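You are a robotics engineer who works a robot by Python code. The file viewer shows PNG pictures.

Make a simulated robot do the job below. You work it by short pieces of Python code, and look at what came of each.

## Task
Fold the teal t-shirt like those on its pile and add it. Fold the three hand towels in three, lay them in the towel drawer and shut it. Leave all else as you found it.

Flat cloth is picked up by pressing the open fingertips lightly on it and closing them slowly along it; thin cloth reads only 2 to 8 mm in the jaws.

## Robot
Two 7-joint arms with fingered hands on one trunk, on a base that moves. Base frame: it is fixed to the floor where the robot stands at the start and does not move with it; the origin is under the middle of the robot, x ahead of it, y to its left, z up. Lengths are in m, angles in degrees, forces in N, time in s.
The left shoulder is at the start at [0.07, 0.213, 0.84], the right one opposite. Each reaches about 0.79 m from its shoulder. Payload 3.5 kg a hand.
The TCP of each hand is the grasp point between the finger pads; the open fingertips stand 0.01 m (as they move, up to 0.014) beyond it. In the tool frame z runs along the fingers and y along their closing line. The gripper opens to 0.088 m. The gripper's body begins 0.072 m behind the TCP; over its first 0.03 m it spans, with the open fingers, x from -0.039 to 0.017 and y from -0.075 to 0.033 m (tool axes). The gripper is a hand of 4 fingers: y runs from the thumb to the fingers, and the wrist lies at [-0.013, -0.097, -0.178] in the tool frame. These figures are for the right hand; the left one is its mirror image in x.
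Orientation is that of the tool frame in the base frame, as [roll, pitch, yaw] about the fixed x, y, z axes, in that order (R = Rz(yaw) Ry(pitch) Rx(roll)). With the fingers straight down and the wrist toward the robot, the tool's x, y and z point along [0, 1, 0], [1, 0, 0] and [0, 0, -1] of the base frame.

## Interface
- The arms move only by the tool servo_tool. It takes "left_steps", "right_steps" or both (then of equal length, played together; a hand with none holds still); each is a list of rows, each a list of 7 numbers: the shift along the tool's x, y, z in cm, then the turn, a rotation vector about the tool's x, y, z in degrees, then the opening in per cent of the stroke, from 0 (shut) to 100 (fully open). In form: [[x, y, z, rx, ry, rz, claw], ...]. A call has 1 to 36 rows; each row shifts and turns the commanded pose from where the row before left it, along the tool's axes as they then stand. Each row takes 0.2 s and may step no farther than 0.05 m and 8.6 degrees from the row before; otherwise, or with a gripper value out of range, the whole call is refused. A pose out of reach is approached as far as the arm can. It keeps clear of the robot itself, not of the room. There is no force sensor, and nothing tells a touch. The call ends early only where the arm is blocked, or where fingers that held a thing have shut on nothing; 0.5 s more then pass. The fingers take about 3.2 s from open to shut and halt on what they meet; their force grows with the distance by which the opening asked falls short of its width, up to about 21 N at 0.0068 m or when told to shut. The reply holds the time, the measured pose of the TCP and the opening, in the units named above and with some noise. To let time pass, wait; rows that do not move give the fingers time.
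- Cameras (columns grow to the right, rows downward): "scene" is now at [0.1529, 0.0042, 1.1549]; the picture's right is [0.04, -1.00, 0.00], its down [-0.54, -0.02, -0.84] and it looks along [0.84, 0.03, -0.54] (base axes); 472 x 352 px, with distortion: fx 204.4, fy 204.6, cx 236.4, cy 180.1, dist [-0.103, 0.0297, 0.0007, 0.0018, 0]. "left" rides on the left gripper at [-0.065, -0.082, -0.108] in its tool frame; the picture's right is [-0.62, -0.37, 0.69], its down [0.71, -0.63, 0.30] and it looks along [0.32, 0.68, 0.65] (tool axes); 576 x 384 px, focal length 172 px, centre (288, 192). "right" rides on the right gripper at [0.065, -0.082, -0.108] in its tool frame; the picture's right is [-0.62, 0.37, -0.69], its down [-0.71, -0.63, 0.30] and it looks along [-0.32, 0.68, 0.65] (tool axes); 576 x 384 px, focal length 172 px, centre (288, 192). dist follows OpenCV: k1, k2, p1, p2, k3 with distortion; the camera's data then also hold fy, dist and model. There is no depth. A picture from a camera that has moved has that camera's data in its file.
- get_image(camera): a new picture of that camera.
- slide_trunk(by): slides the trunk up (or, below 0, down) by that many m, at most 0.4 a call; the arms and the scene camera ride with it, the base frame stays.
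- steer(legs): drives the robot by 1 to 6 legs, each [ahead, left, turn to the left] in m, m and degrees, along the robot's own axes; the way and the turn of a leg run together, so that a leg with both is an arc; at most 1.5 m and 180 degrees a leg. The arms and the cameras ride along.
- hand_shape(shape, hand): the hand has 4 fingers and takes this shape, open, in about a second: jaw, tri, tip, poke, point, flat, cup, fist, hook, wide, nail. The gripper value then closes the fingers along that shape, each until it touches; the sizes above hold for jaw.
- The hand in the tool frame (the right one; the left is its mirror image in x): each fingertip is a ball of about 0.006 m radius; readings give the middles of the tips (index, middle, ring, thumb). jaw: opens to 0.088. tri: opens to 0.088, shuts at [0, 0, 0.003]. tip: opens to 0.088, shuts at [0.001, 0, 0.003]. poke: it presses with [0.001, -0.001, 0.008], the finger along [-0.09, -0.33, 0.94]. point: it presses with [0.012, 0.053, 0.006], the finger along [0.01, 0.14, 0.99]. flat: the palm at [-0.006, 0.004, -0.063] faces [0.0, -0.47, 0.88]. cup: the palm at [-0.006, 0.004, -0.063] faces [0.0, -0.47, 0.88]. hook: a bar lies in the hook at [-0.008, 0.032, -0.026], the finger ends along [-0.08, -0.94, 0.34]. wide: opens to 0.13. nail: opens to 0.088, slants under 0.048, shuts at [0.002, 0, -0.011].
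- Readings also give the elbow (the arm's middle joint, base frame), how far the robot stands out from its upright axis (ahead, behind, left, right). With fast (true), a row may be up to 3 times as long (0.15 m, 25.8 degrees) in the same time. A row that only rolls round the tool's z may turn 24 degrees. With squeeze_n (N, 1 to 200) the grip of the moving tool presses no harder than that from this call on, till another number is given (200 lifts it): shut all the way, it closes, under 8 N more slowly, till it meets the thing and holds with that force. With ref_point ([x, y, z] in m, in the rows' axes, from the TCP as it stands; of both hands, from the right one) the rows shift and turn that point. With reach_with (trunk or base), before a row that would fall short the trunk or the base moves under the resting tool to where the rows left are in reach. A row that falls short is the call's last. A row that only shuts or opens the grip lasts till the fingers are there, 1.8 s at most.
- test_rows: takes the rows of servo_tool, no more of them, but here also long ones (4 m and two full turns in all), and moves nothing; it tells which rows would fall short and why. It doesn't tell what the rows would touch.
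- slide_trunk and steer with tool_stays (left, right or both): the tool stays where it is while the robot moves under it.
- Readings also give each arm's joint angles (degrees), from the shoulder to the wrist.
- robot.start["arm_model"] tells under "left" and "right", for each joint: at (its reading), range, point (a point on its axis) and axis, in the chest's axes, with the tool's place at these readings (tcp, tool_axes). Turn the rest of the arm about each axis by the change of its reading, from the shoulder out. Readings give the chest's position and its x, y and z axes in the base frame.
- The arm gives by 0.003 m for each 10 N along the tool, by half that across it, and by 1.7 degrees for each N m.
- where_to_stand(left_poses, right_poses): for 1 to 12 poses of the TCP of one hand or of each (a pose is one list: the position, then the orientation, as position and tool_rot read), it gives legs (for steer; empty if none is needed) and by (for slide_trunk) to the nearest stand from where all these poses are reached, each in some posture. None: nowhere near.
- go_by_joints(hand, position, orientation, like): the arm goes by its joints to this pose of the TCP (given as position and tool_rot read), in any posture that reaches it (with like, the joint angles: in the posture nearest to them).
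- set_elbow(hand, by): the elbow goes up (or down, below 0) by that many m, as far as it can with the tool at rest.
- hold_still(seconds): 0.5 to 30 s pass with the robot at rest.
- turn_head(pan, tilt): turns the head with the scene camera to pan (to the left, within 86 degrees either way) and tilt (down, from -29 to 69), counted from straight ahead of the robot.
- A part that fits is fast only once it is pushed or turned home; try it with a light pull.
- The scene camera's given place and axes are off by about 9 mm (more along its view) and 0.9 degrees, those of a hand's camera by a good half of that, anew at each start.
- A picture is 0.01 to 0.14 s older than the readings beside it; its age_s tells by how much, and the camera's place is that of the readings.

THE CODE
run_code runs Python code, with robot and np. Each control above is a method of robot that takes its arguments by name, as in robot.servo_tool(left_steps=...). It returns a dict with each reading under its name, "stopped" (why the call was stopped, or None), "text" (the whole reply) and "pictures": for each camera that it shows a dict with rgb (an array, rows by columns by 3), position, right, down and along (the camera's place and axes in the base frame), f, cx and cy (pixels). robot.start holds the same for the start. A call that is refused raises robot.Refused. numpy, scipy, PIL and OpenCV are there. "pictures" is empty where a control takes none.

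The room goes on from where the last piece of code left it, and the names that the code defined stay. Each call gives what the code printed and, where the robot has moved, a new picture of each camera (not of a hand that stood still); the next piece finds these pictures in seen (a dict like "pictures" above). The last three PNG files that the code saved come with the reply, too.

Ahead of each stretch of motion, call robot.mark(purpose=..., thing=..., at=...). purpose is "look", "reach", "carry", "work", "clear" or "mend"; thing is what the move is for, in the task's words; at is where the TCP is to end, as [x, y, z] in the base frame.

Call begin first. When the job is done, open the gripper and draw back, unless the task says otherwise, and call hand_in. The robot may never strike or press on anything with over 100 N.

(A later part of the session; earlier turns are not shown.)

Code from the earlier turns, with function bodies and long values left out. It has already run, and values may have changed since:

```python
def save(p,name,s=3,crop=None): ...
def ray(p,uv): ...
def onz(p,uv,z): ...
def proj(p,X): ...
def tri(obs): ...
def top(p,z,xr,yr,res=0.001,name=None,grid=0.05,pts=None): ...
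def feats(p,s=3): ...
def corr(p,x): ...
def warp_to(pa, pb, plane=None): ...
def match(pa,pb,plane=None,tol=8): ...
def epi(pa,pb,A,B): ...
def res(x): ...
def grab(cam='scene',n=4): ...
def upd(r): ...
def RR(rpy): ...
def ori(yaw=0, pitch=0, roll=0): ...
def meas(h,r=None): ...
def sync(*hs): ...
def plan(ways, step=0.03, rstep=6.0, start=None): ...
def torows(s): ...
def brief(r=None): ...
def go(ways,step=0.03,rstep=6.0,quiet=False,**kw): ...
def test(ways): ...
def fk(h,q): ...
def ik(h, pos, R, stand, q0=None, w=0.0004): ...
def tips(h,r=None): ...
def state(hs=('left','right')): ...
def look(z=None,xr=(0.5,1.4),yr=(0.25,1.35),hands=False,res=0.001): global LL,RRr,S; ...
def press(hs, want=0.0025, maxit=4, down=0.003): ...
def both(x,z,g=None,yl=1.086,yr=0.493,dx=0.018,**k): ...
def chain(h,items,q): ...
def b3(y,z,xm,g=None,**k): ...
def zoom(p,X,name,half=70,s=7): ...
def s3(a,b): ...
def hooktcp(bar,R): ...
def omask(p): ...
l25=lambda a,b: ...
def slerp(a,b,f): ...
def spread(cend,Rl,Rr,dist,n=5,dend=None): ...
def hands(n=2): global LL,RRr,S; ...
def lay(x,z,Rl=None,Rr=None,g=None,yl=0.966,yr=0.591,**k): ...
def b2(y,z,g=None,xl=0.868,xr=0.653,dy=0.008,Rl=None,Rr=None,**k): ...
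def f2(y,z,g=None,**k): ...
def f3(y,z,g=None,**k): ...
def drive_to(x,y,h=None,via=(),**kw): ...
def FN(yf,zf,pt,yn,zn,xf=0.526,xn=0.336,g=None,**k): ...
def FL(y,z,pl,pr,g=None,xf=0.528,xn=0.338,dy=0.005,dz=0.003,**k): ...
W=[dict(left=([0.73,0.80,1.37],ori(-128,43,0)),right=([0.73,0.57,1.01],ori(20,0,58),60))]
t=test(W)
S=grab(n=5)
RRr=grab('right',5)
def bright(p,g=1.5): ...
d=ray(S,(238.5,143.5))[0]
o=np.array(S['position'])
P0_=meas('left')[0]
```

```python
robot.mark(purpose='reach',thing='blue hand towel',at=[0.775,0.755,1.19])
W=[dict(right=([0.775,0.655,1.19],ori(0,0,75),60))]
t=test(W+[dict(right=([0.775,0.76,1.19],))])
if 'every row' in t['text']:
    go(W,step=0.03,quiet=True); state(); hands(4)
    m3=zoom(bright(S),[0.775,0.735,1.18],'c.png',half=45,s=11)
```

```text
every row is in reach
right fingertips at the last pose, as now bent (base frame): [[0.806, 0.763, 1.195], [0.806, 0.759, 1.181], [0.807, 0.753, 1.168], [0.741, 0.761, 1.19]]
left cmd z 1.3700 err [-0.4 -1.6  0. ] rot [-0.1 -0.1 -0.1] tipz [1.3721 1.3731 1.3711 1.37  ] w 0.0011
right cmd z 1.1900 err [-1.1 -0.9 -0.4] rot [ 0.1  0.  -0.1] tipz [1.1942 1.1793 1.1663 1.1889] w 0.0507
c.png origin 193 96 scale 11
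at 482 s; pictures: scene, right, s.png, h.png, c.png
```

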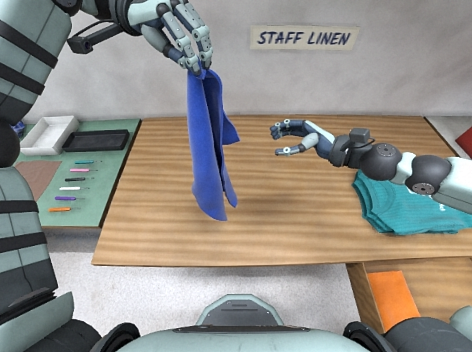

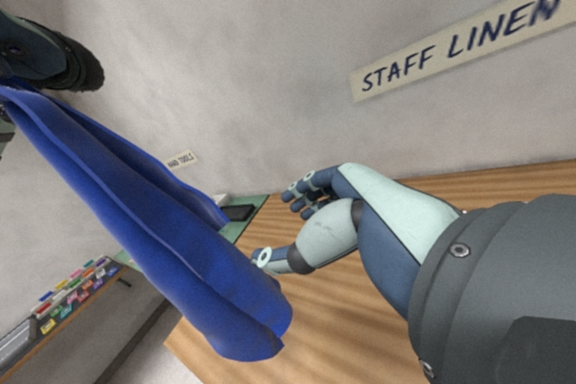

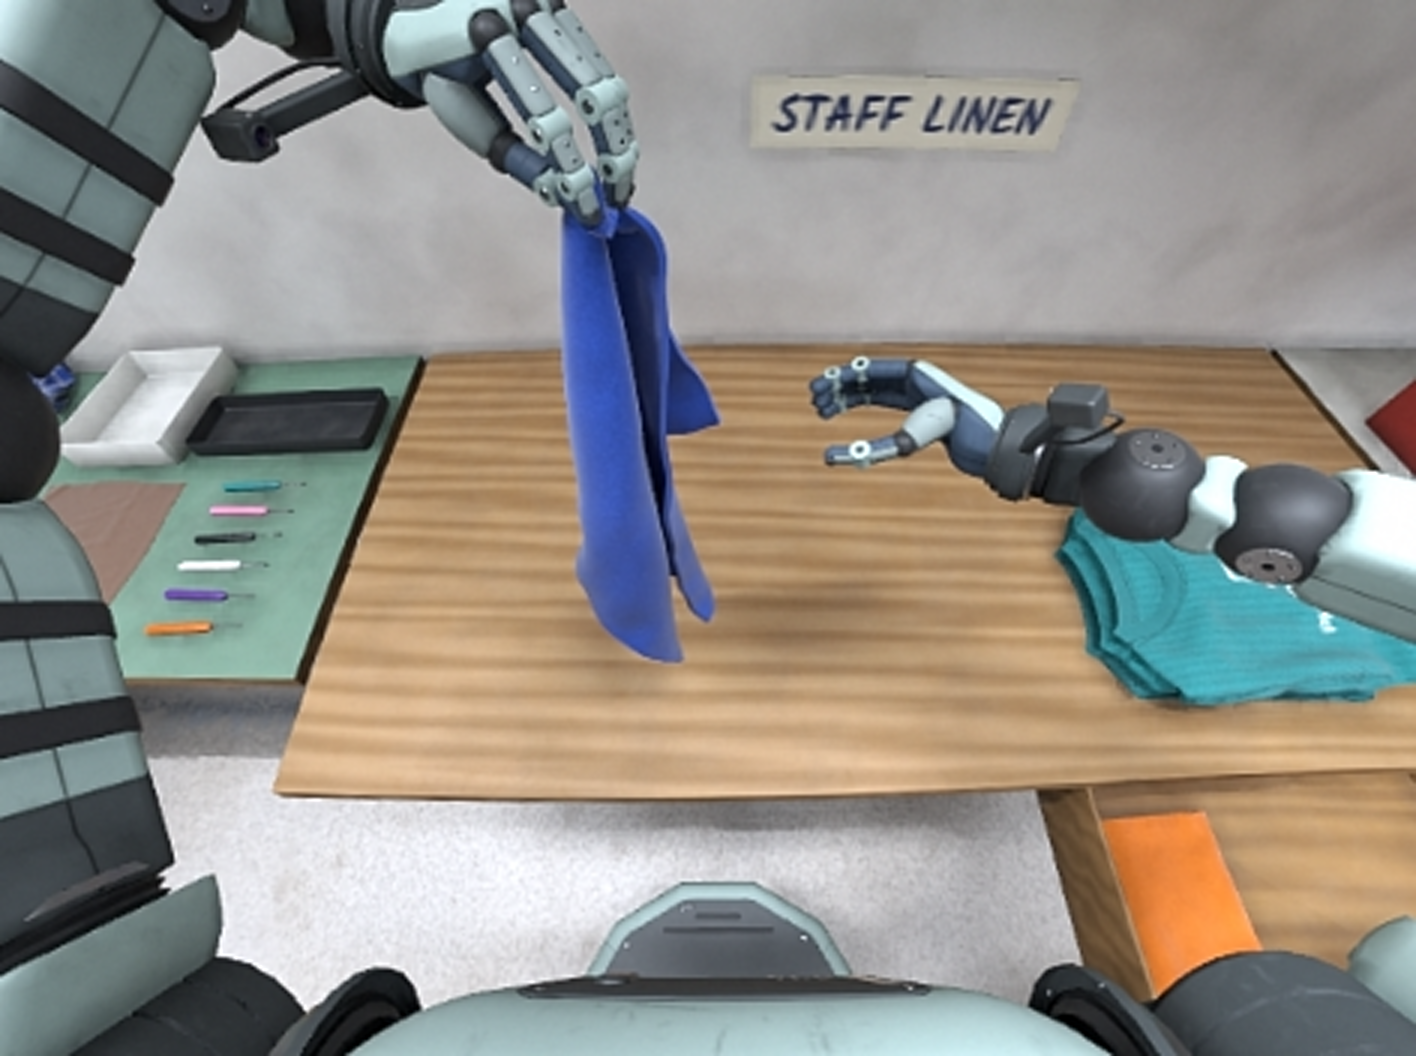

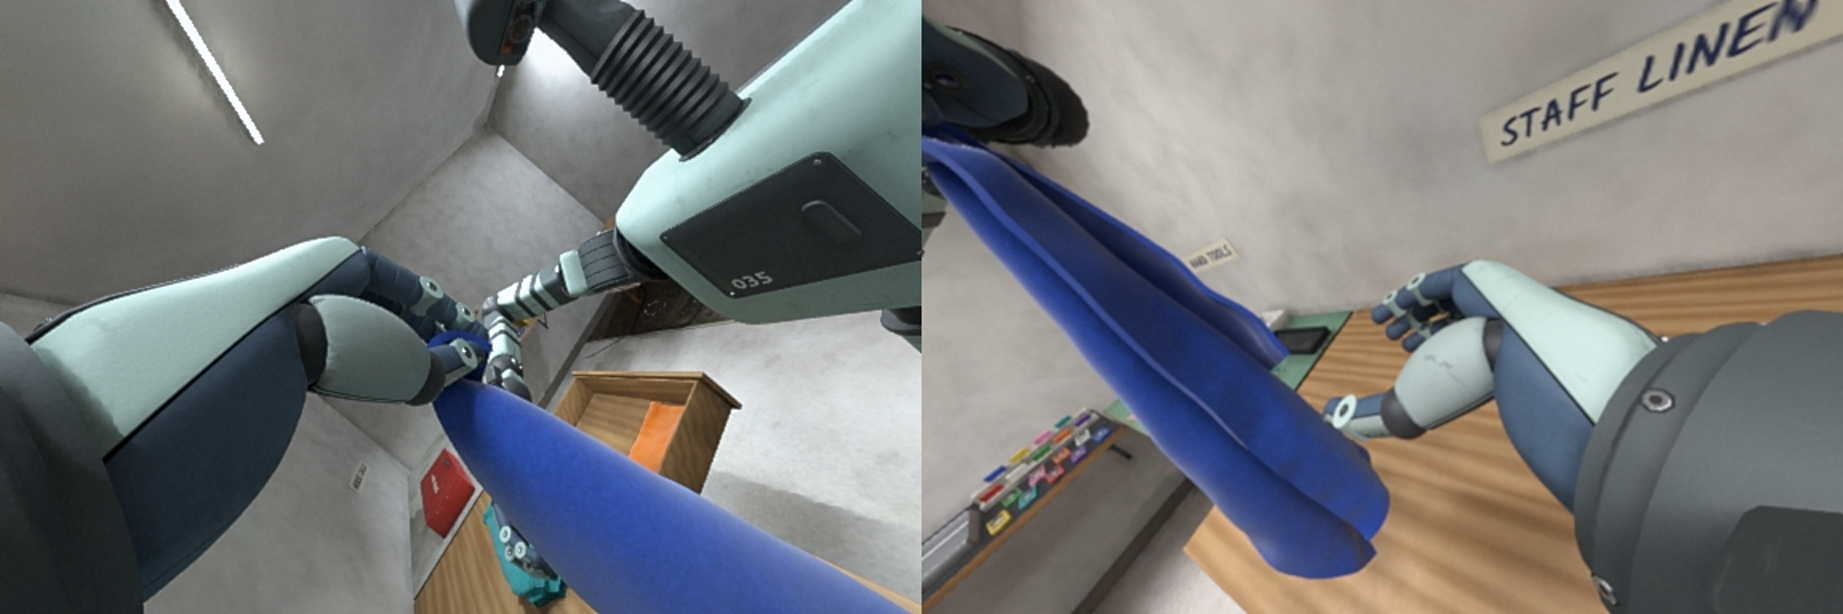

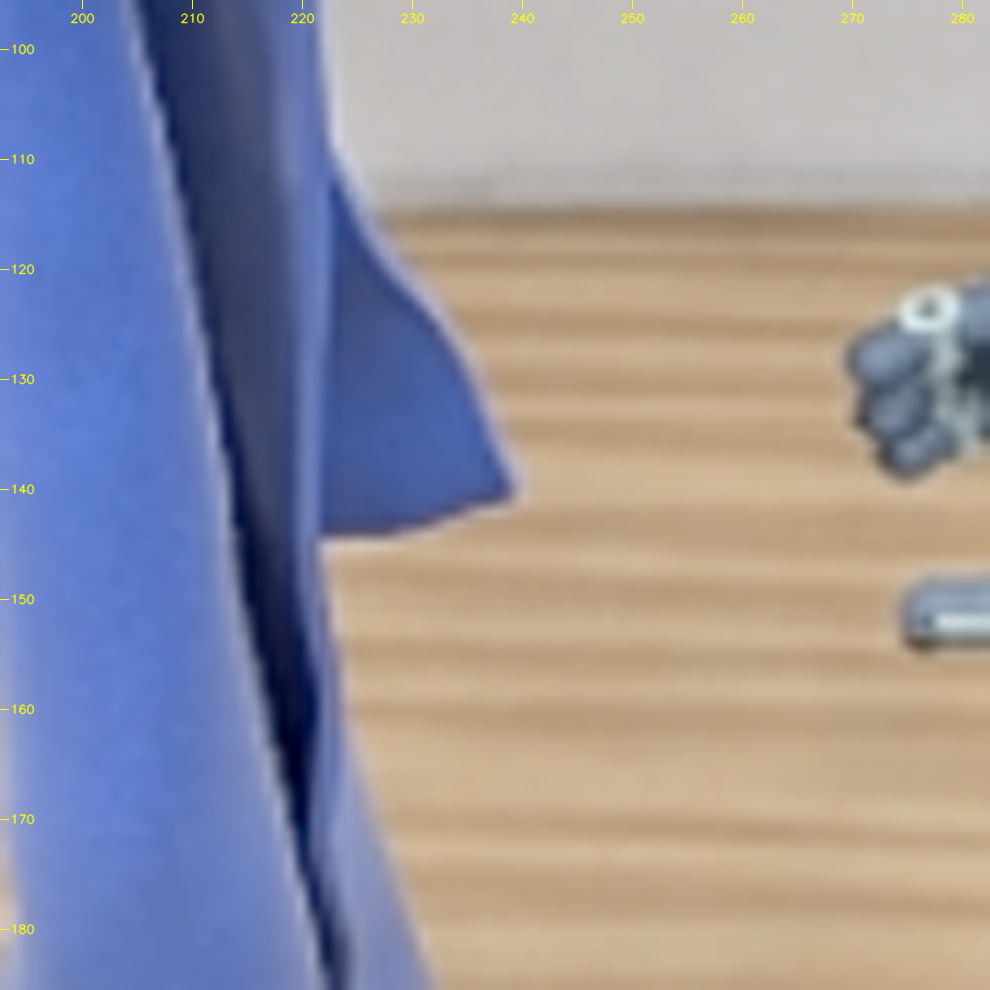

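```python
m1=zoom(bright(RRr),[0.775,0.745,1.19],'a.png',half=60,s=8)
print(tri([(S,(239.7,140.5)),(RRr,(230,220.5))]))
def epi(p,uv,q,ss):
    d=ray(p,uv)[0]; o=np.array(p['position'])
    for s in ss: X=o+s*d; print(' ',X.round(3),proj(q,X).round(1))
epi(S,(232,124),RRr,np.arange(0.42,0.50,0.02)); print(); epi(S,(222,144.5),RRr,np.arange(0.44,0.54,0.02)); print(); epi(S,(221,130),RRr,np.arange(0.38,0.50,0.02))
```

```text
a.png origin 159 162 scale 8
(array([0.7769, 0.7316, 1.1857]), [0.0041, 0.0041])
  [0.771 0.747 1.232] [[191.6 198.1]]
  [0.787 0.747 1.219] [[209.6 197.8]]
  [0.802 0.747 1.206] [[224.8 197.4]]
  [0.818 0.747 1.193] [[237.8 197.2]]
  [0.833 0.747 1.18 ] [[249.  196.9]]

  [0.758 0.77  1.188] [[198.3 234.7]]
  [0.772 0.771 1.174] [[213.3 233.1]]
  [0.787 0.772 1.16 ] [[226.2 231.7]]
  [0.801 0.773 1.146] [[237.4 230.5]]
  [0.815 0.774 1.132] [[247.1 229.5]]
  [0.829 0.775 1.118] [[255.7 228.6]]

  [0.734 0.768 1.25 ] [[134.4 211.9]]
  [0.749 0.769 1.237] [[159.9 210.7]]
  [0.764 0.77  1.224] [[180.8 209.8]]
  [0.779 0.771 1.21 ] [[198.2 209. ]]
  [0.794 0.772 1.197] [[213.  208.3]]
  [0.809 0.773 1.184] [[225.7 207.7]]
at 482 s; pictures: a.png
```

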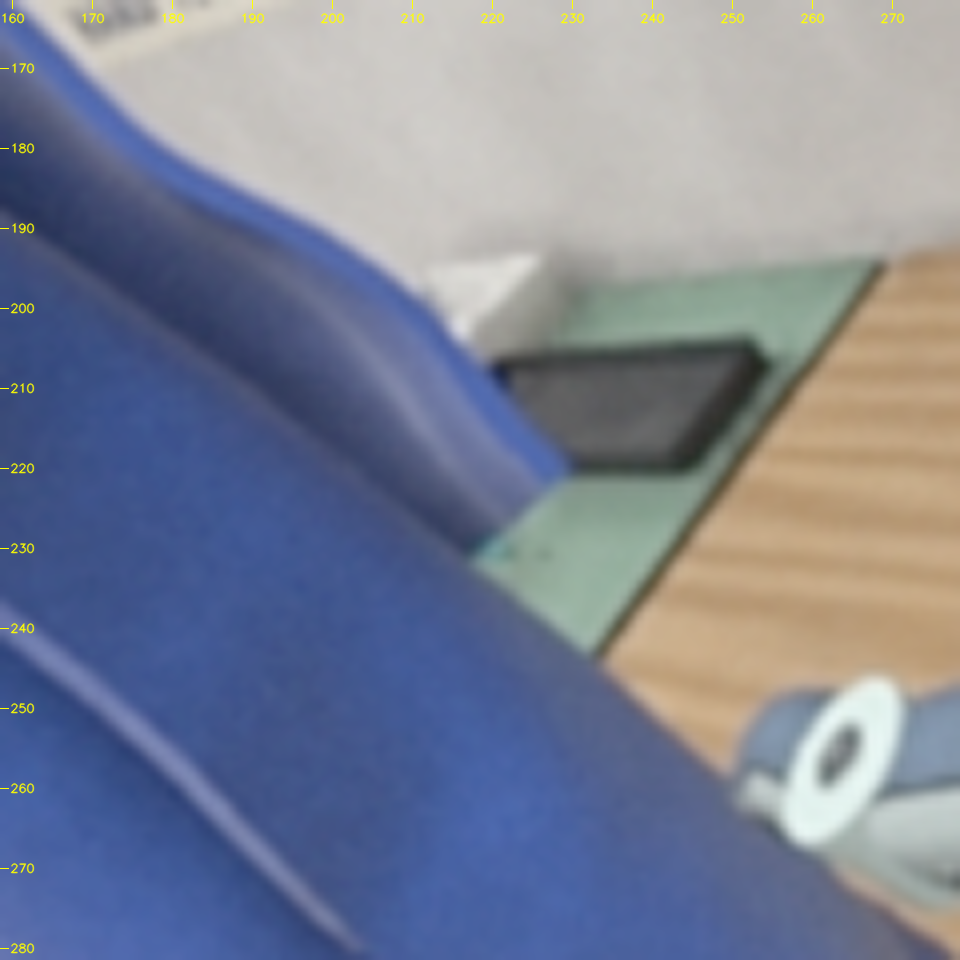

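```python
go([dict(right=([0.781,0.715,1.21],ori(0,0,70),38),n=4),dict(right=([0.781,0.757,1.198],),step=0.012)],quiet=True); state(('right',))
hands(2)
```

```text
right cmd z 1.1980 err [-1.2 -0.4  0.9] rot [-0.2  0.2 -0.1] tipz [1.2028 1.1885 1.1762 1.1979] w 0.0342
at 484 s; pictures: scene, right, s.png, h.png
```

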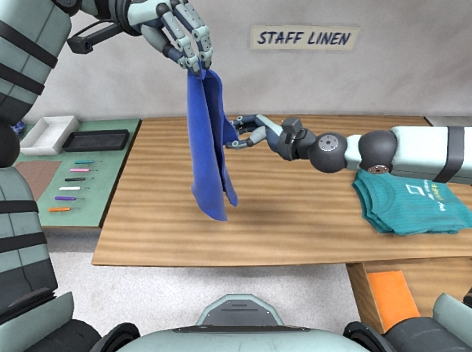

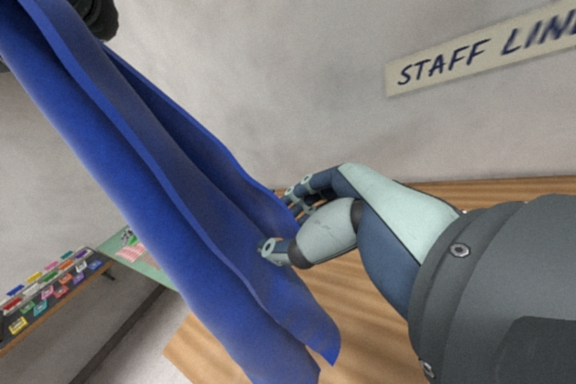

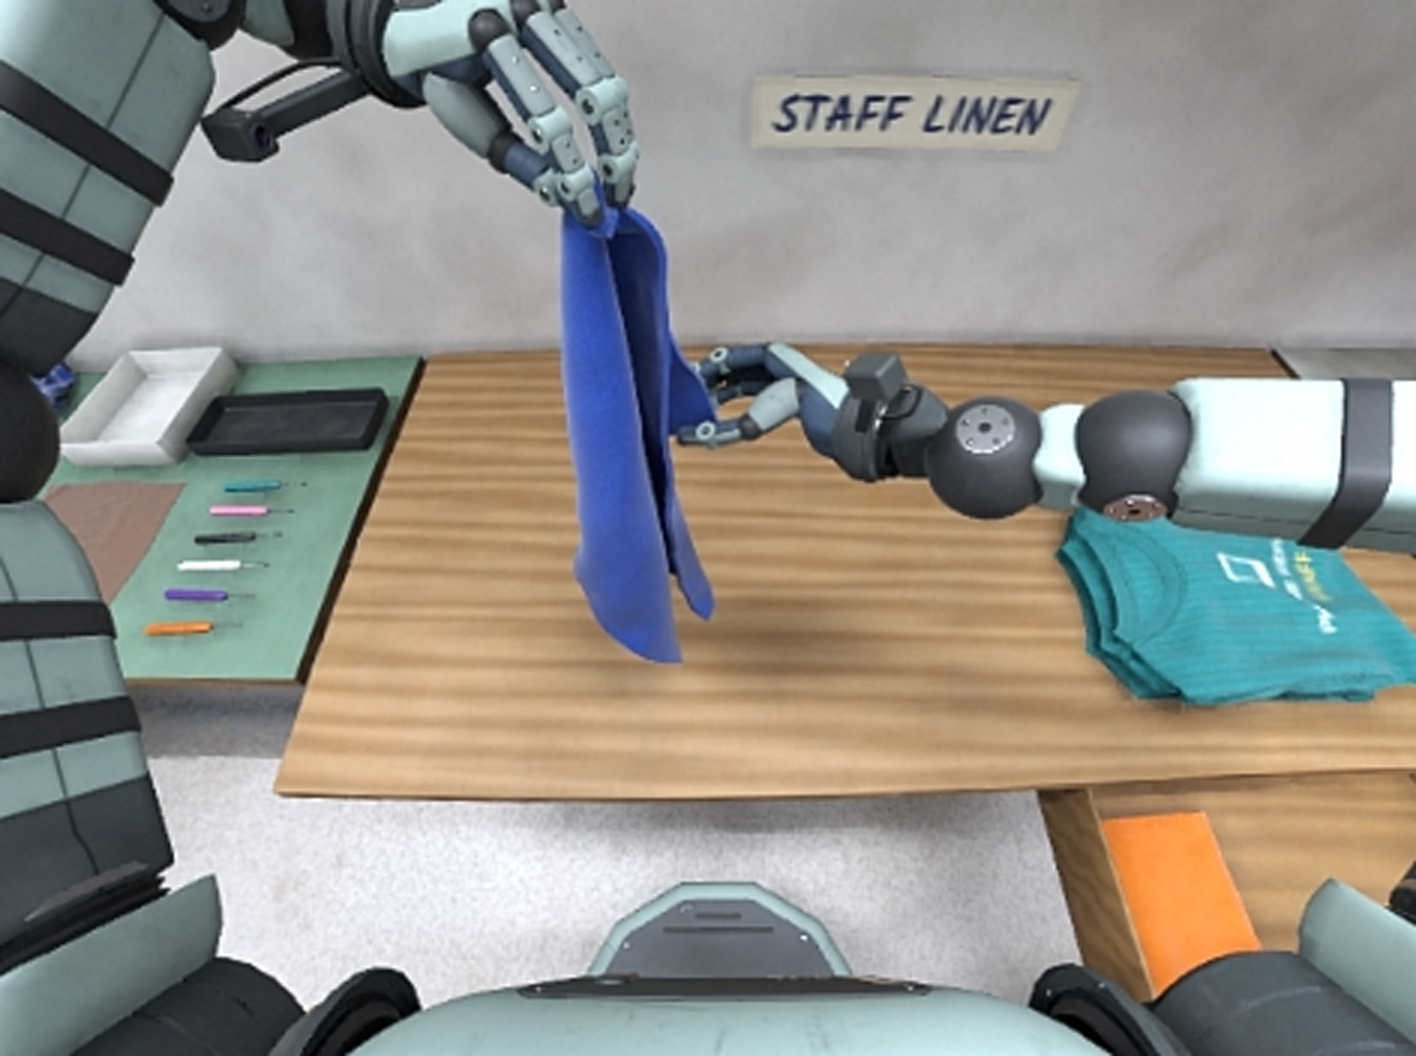

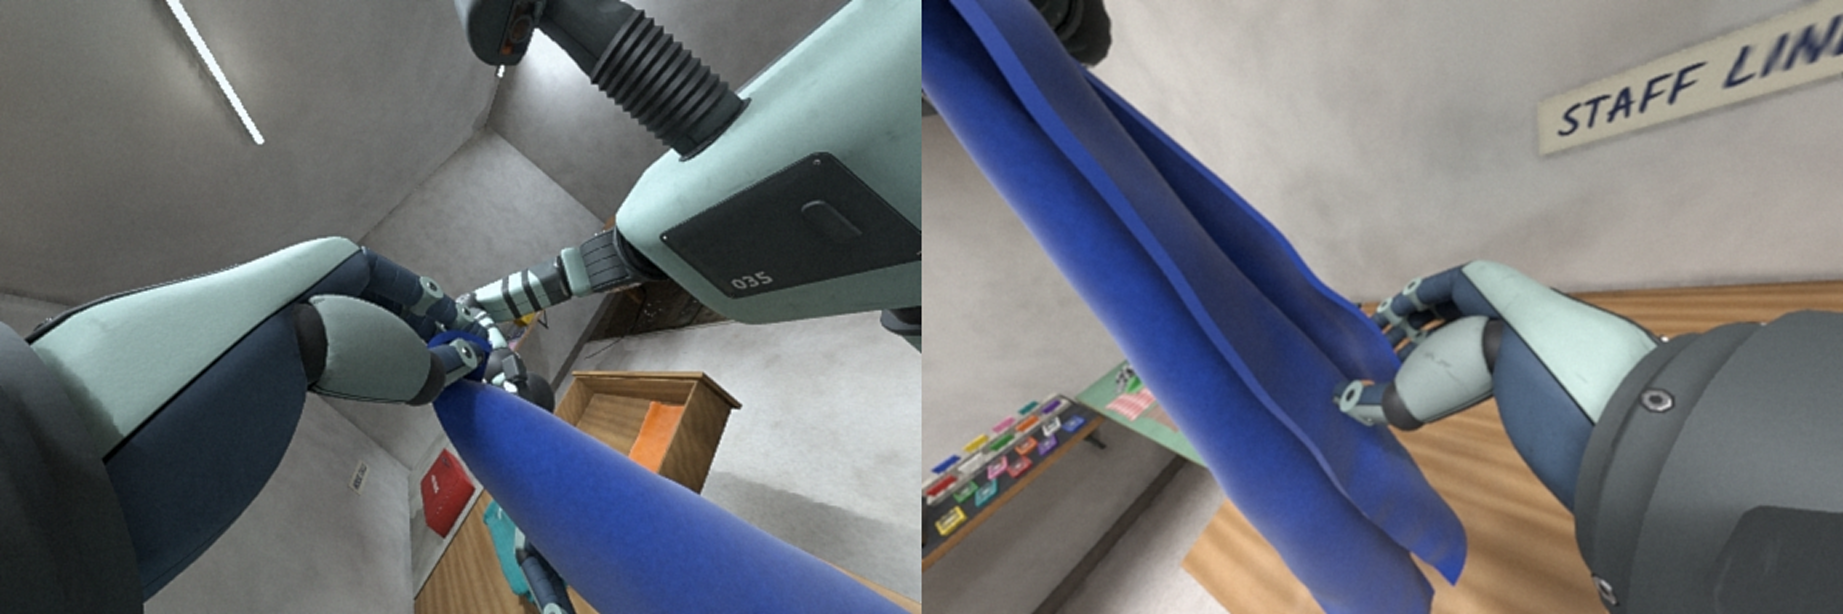

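```python
go([dict(right=(None,None,0),n=3)],quiet=True); state(('right',))
robot.mark(purpose='work',thing='blue hand towel',at=[0.74,0.66,1.31])
W=spread([0.74,0.76,1.31],ori(-85,25,0),ori(0,20,10),0.192,n=5)
t=test(W)
if 'every row' in t['text']:
    go(W,step=0.015,rstep=5,quiet=True); state(); upd(robot.hold_still(seconds=0.8)); hands(3)
```

```text
right cmd z 1.1980 err [-1.1 -0.6  0.8] rot [-0.2  0.2 -0.1] tipz [1.2026 1.1922 1.1771 1.1971] w 0.0
every row is in reach
left fingertips at the last pose, as now bent (base frame): [[0.736, 0.846, 1.309], [0.752, 0.845, 1.31], [0.764, 0.855, 1.31], [0.742, 0.854, 1.31]]
right fingertips at the last pose, as now bent (base frame): [[0.74, 0.668, 1.309], [0.741, 0.658, 1.308], [0.735, 0.64, 1.306], [0.729, 0.664, 1.304]]
left cmd z 1.3100 err [-2.7 -1.9  0.1] rot [-0.3 -0.1  0.4] tipz [1.3098 1.3099 1.3106 1.3101] w 0.0006
right cmd z 1.3100 err [-2.4  2.5  0.6] rot [-0.1  0.1 -0.2] tipz [1.3087 1.3063 1.3055 1.305 ] w 0.0
at 493 s; pictures: scene, right, left, s.png, h.png
```

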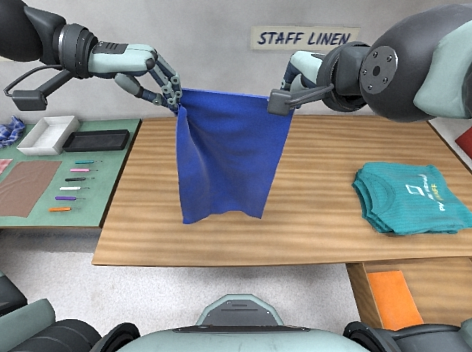

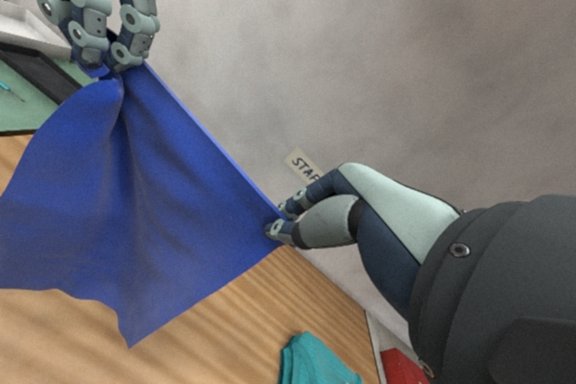

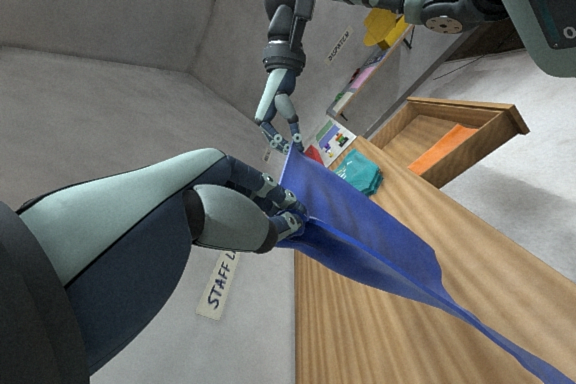

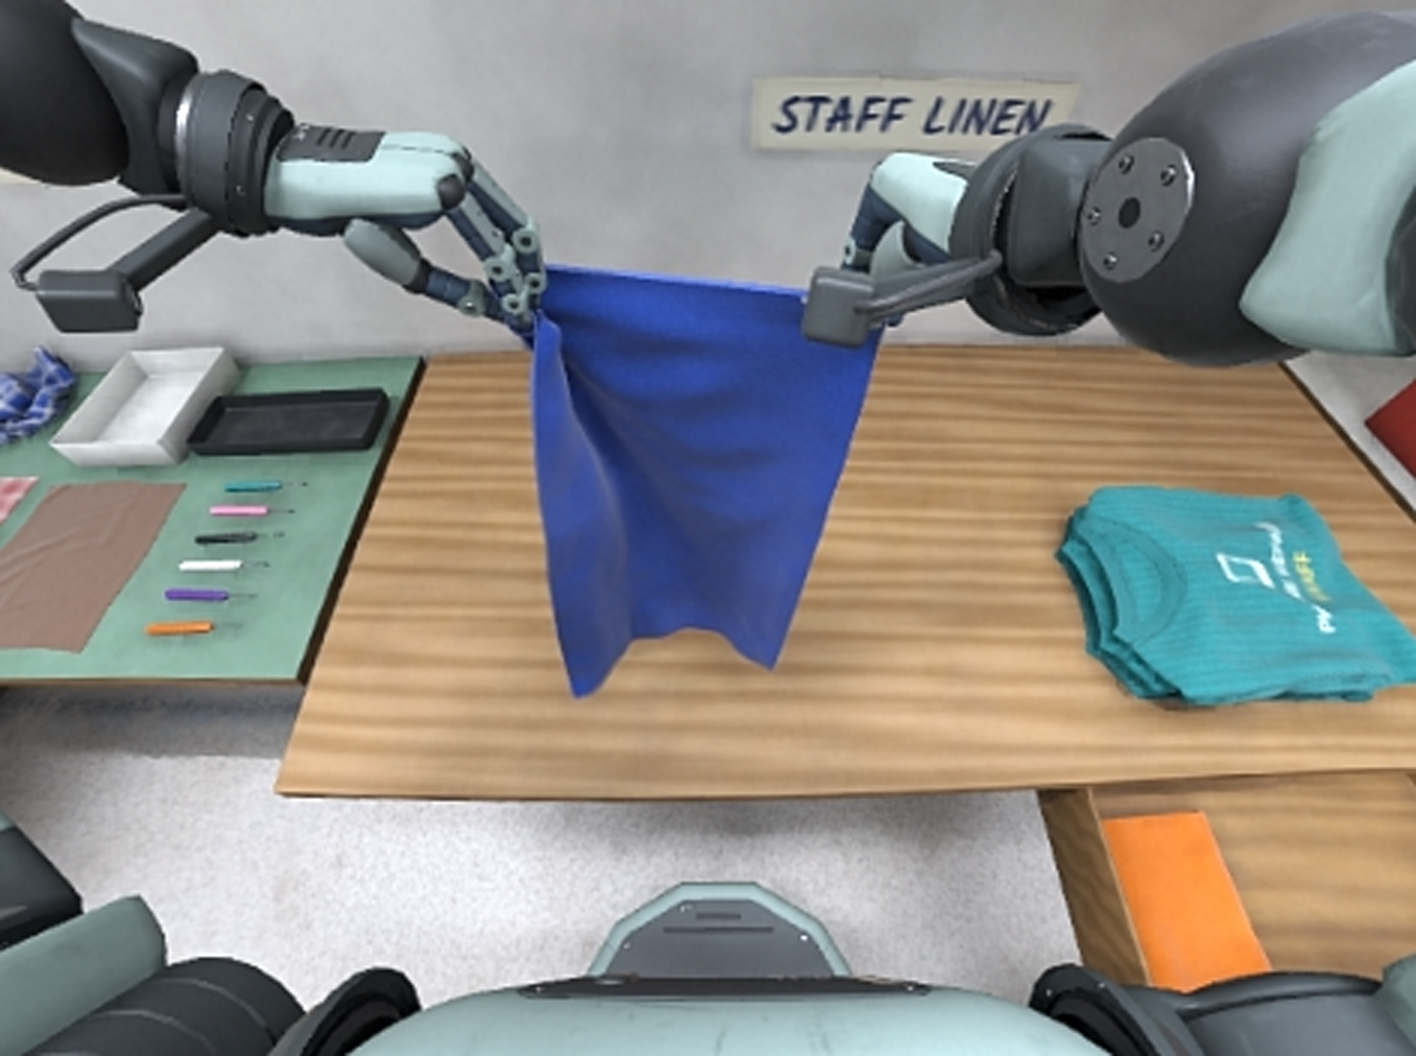

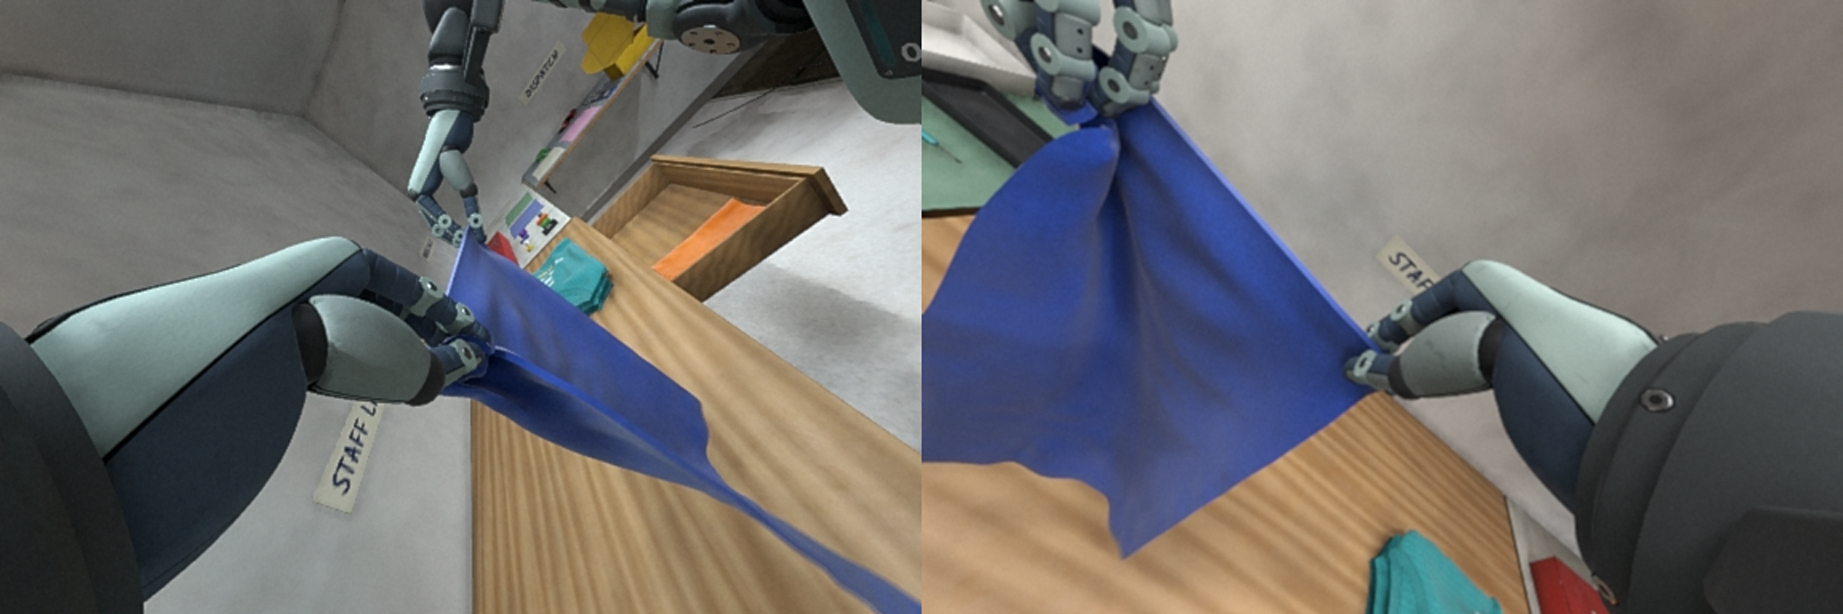

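```python
Xrb,e=tri([(S,(773/3-.33,668/3-.33)),(RRr,((1125-921)/1.6,557/1.6))]); print(Xrb,e,np.linalg.norm(Xrb-meas('right')[0]))
print(onz(S,[(580/3,697/3)],0.90))
def LR(x,z,yl=0.856,yr=0.666,Rl=None,Rr=None,g=None,dx=0.005,dz=0.003,**k): return dict(left=([x+dx,yl,z],Rl,g),right=([x,yr,z+dz],Rr,g),**k)
W=[LR(0.67,1.23,Rl=ori(-110,20,0),Rr=ori(0,15,5)),LR(0.80,1.10),LR(0.93,0.97,Rl=ori(-105,15,0),Rr=ori(0,20,0)),LR(0.90,0.92),LR(0.80,0.84,Rl=ori(-100,0,0),Rr=ori(0,-10,0))]
t=test(W)
```

```text
[0.7435 0.6683 0.8002] [0.0002, 0.0002] 0.5103481293540201
[[0.6766 0.8794 0.9   ]]
left hand would fall short: row 5, 6 (row 5: the arm is stretched; short by 0.019 m and 1.0 degrees; another posture of the arm reaches the last pose; with reach_with the robot looks for a place from which the rows are in reach)
left fingertips at the last pose, as now bent (base frame): [[0.797, 0.848, 0.836], [0.812, 0.843, 0.835], [0.827, 0.844, 0.838], [0.805, 0.854, 0.84]]
right fingertips at the last pose, as now bent (base frame): [[0.803, 0.672, 0.839], [0.803, 0.661, 0.838], [0.798, 0.643, 0.844], [0.791, 0.667, 0.841]]
at 495 s; pictures: scene
```

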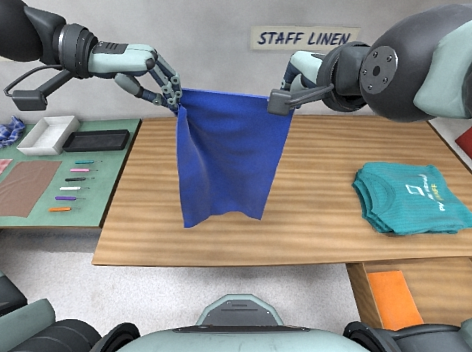

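```python
W=[LR(0.655,1.235,Rl=ori(-112,20,0),Rr=ori(10,10,12)),LR(0.70,1.17),LR(0.80,1.06,Rl=ori(-105,18,0),Rr=ori(0,15,5)),LR(0.925,0.935,Rl=ori(-88,15,0),Rr=ori(0,15,0)),LR(0.88,0.89),LR(0.82,0.83,Rl=ori(-90,5,0),Rr=ori(0,-15,0))]
t=test(W)
```

```text
every row is in reach
left fingertips at the last pose, as now bent (base frame): [[0.818, 0.847, 0.826], [0.834, 0.844, 0.826], [0.848, 0.848, 0.828], [0.825, 0.854, 0.83]]
right fingertips at the last pose, as now bent (base frame): [[0.823, 0.671, 0.829], [0.823, 0.66, 0.828], [0.818, 0.642, 0.834], [0.811, 0.666, 0.832]]
at 497 s; pictures: scene
```

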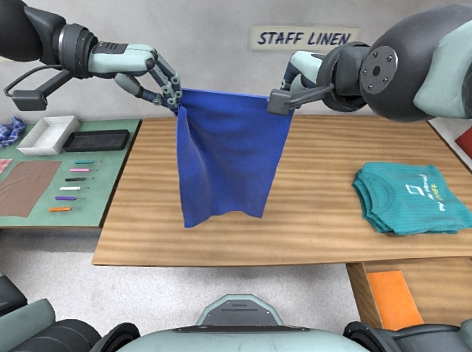

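```python
go(W[:3],step=0.02,rstep=5,quiet=True); state(); look(z=0.80,xr=(0.55,1.1),yr=(0.5,1.05),hands=True,res=0.0007)
```

```text
left cmd z 1.0600 err [-0.9 -0.8 -0.3] rot [ 0.  -0.1 -0. ] tipz [1.0584 1.0593 1.0608 1.0597] w 0.0006
right cmd z 1.0630 err [-0.9  0.8  0.2] rot [-0.2 -0.1  0.1] tipz [1.0602 1.0588 1.06   1.058 ] w 0.0
at 502 s; pictures: scene, right, left, s.png, t.png, h.png
```

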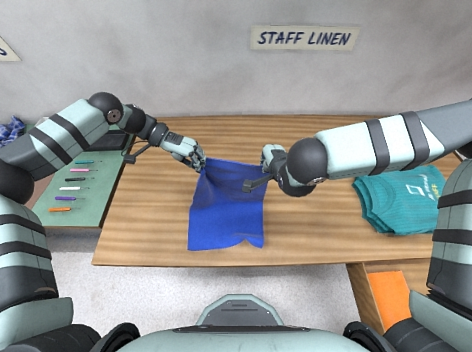

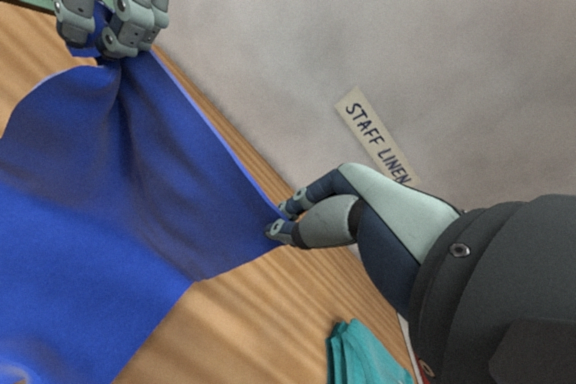

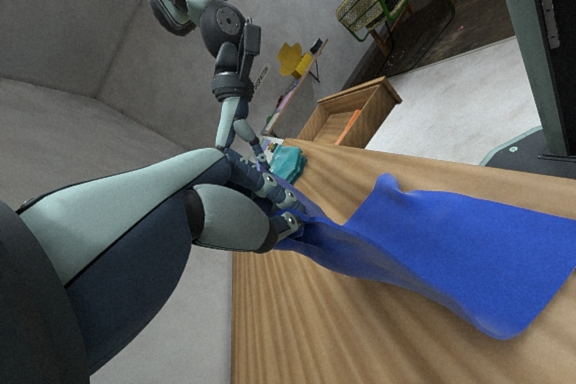

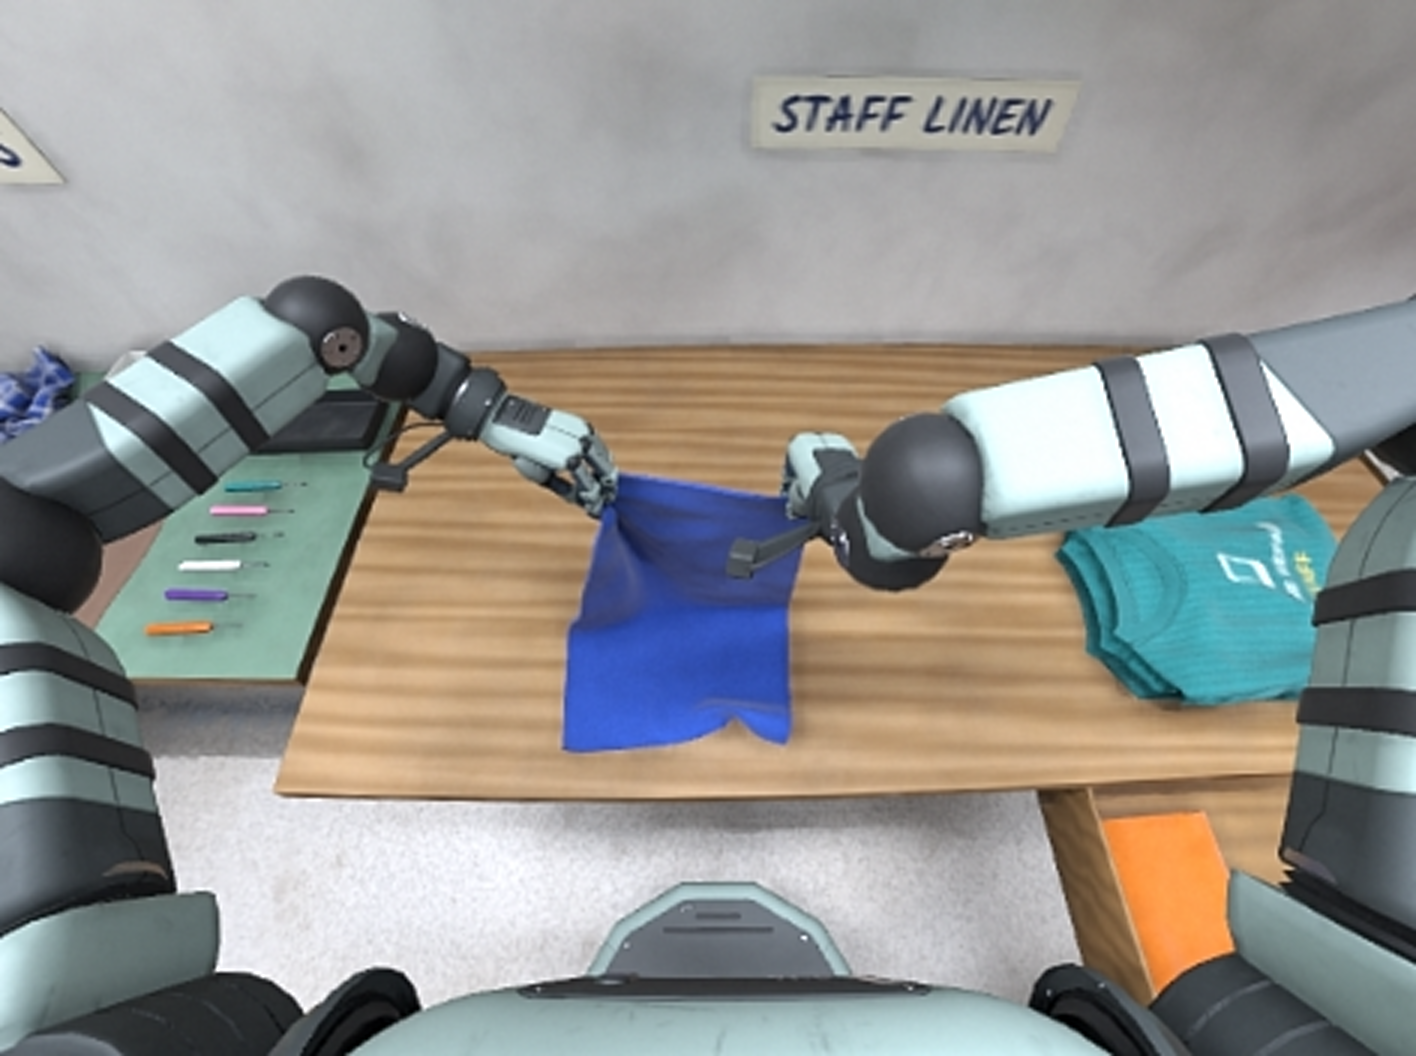

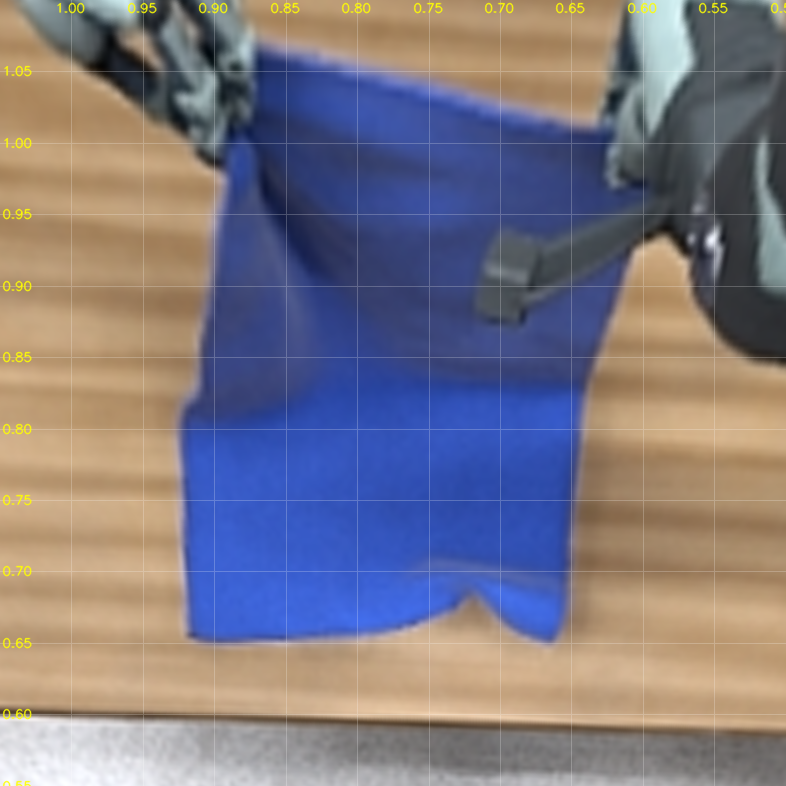

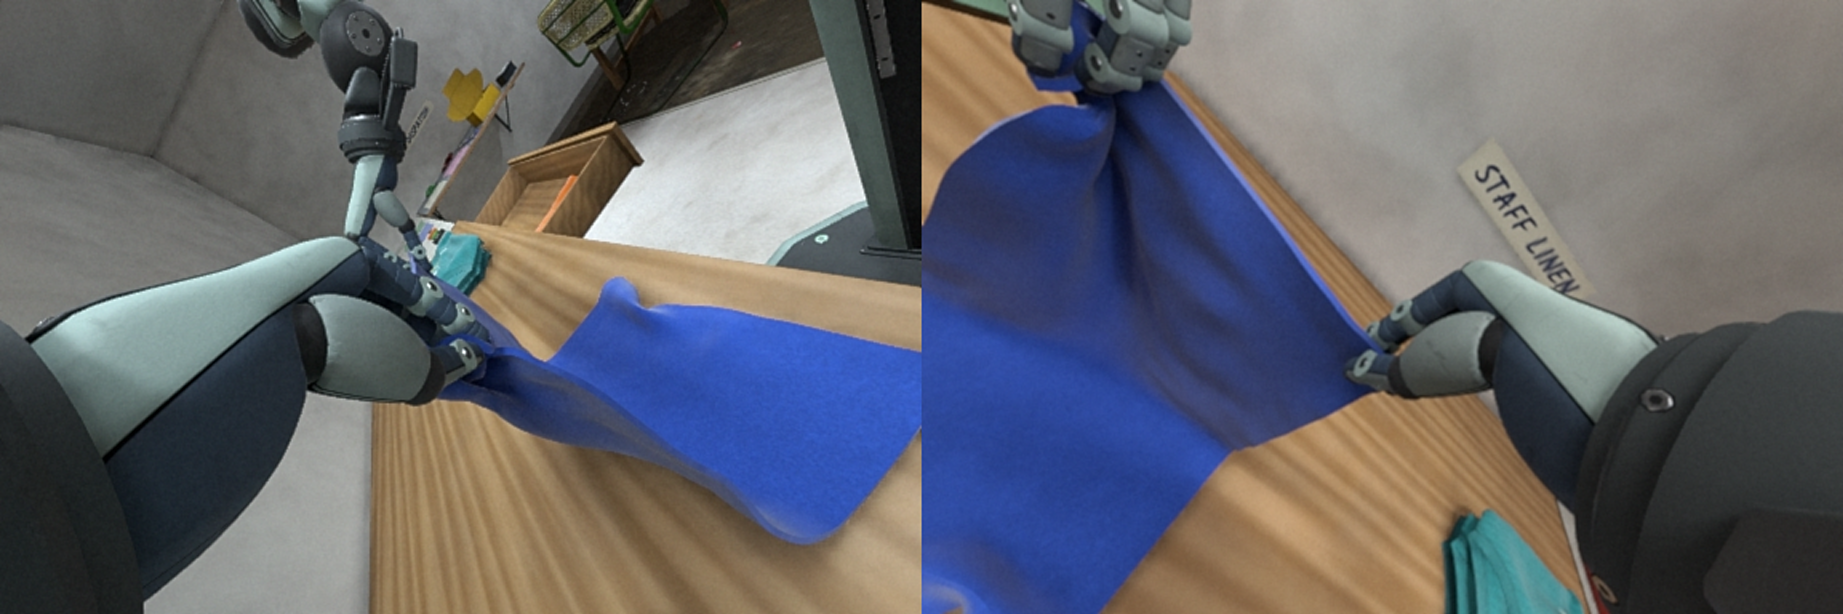

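```python
W=[LR(0.922,0.938,yl=0.852,yr=0.662,Rl=ori(-88,15,8),Rr=ori(0,20,0)),LR(0.885,0.905,yl=0.852,yr=0.662,Rl=ori(-88,12,18),Rr=ori(0,30,0)),
   LR(0.845,0.86,yl=0.853,yr=0.663),LR(0.825,0.828,yl=0.854,yr=0.664,Rl=ori(-88,8,28),Rr=ori(0,42,0))]
t=test(W)
if 'every row' in t['text']:
    go(W,step=0.016,rstep=5,quiet=True); state(); look(z=0.805,xr=(0.55,1.1),yr=(0.5,1.05),hands=True,res=0.0007)
```

```text
every row is in reach
left fingertips at the last pose, as now bent (base frame): [[0.826, 0.845, 0.823], [0.84, 0.844, 0.83], [0.849, 0.853, 0.839], [0.83, 0.853, 0.828]]
right fingertips at the last pose, as now bent (base frame): [[0.831, 0.67, 0.832], [0.831, 0.659, 0.831], [0.824, 0.641, 0.83], [0.822, 0.665, 0.823]]
left cmd z 0.8280 err [-2.6 -2.9 -0.2] rot [-0.5 -0.1  0.2] tipz [0.8231 0.8299 0.8378 0.83  ] w 0.0
right cmd z 0.8310 err [-0.7  2.9  1.2] rot [-0.4  0.2 -0.1] tipz [0.8316 0.832  0.8302 0.8249] w 0.0
at 507 s; pictures: scene, right, left, s.png, t.png, h.png
```

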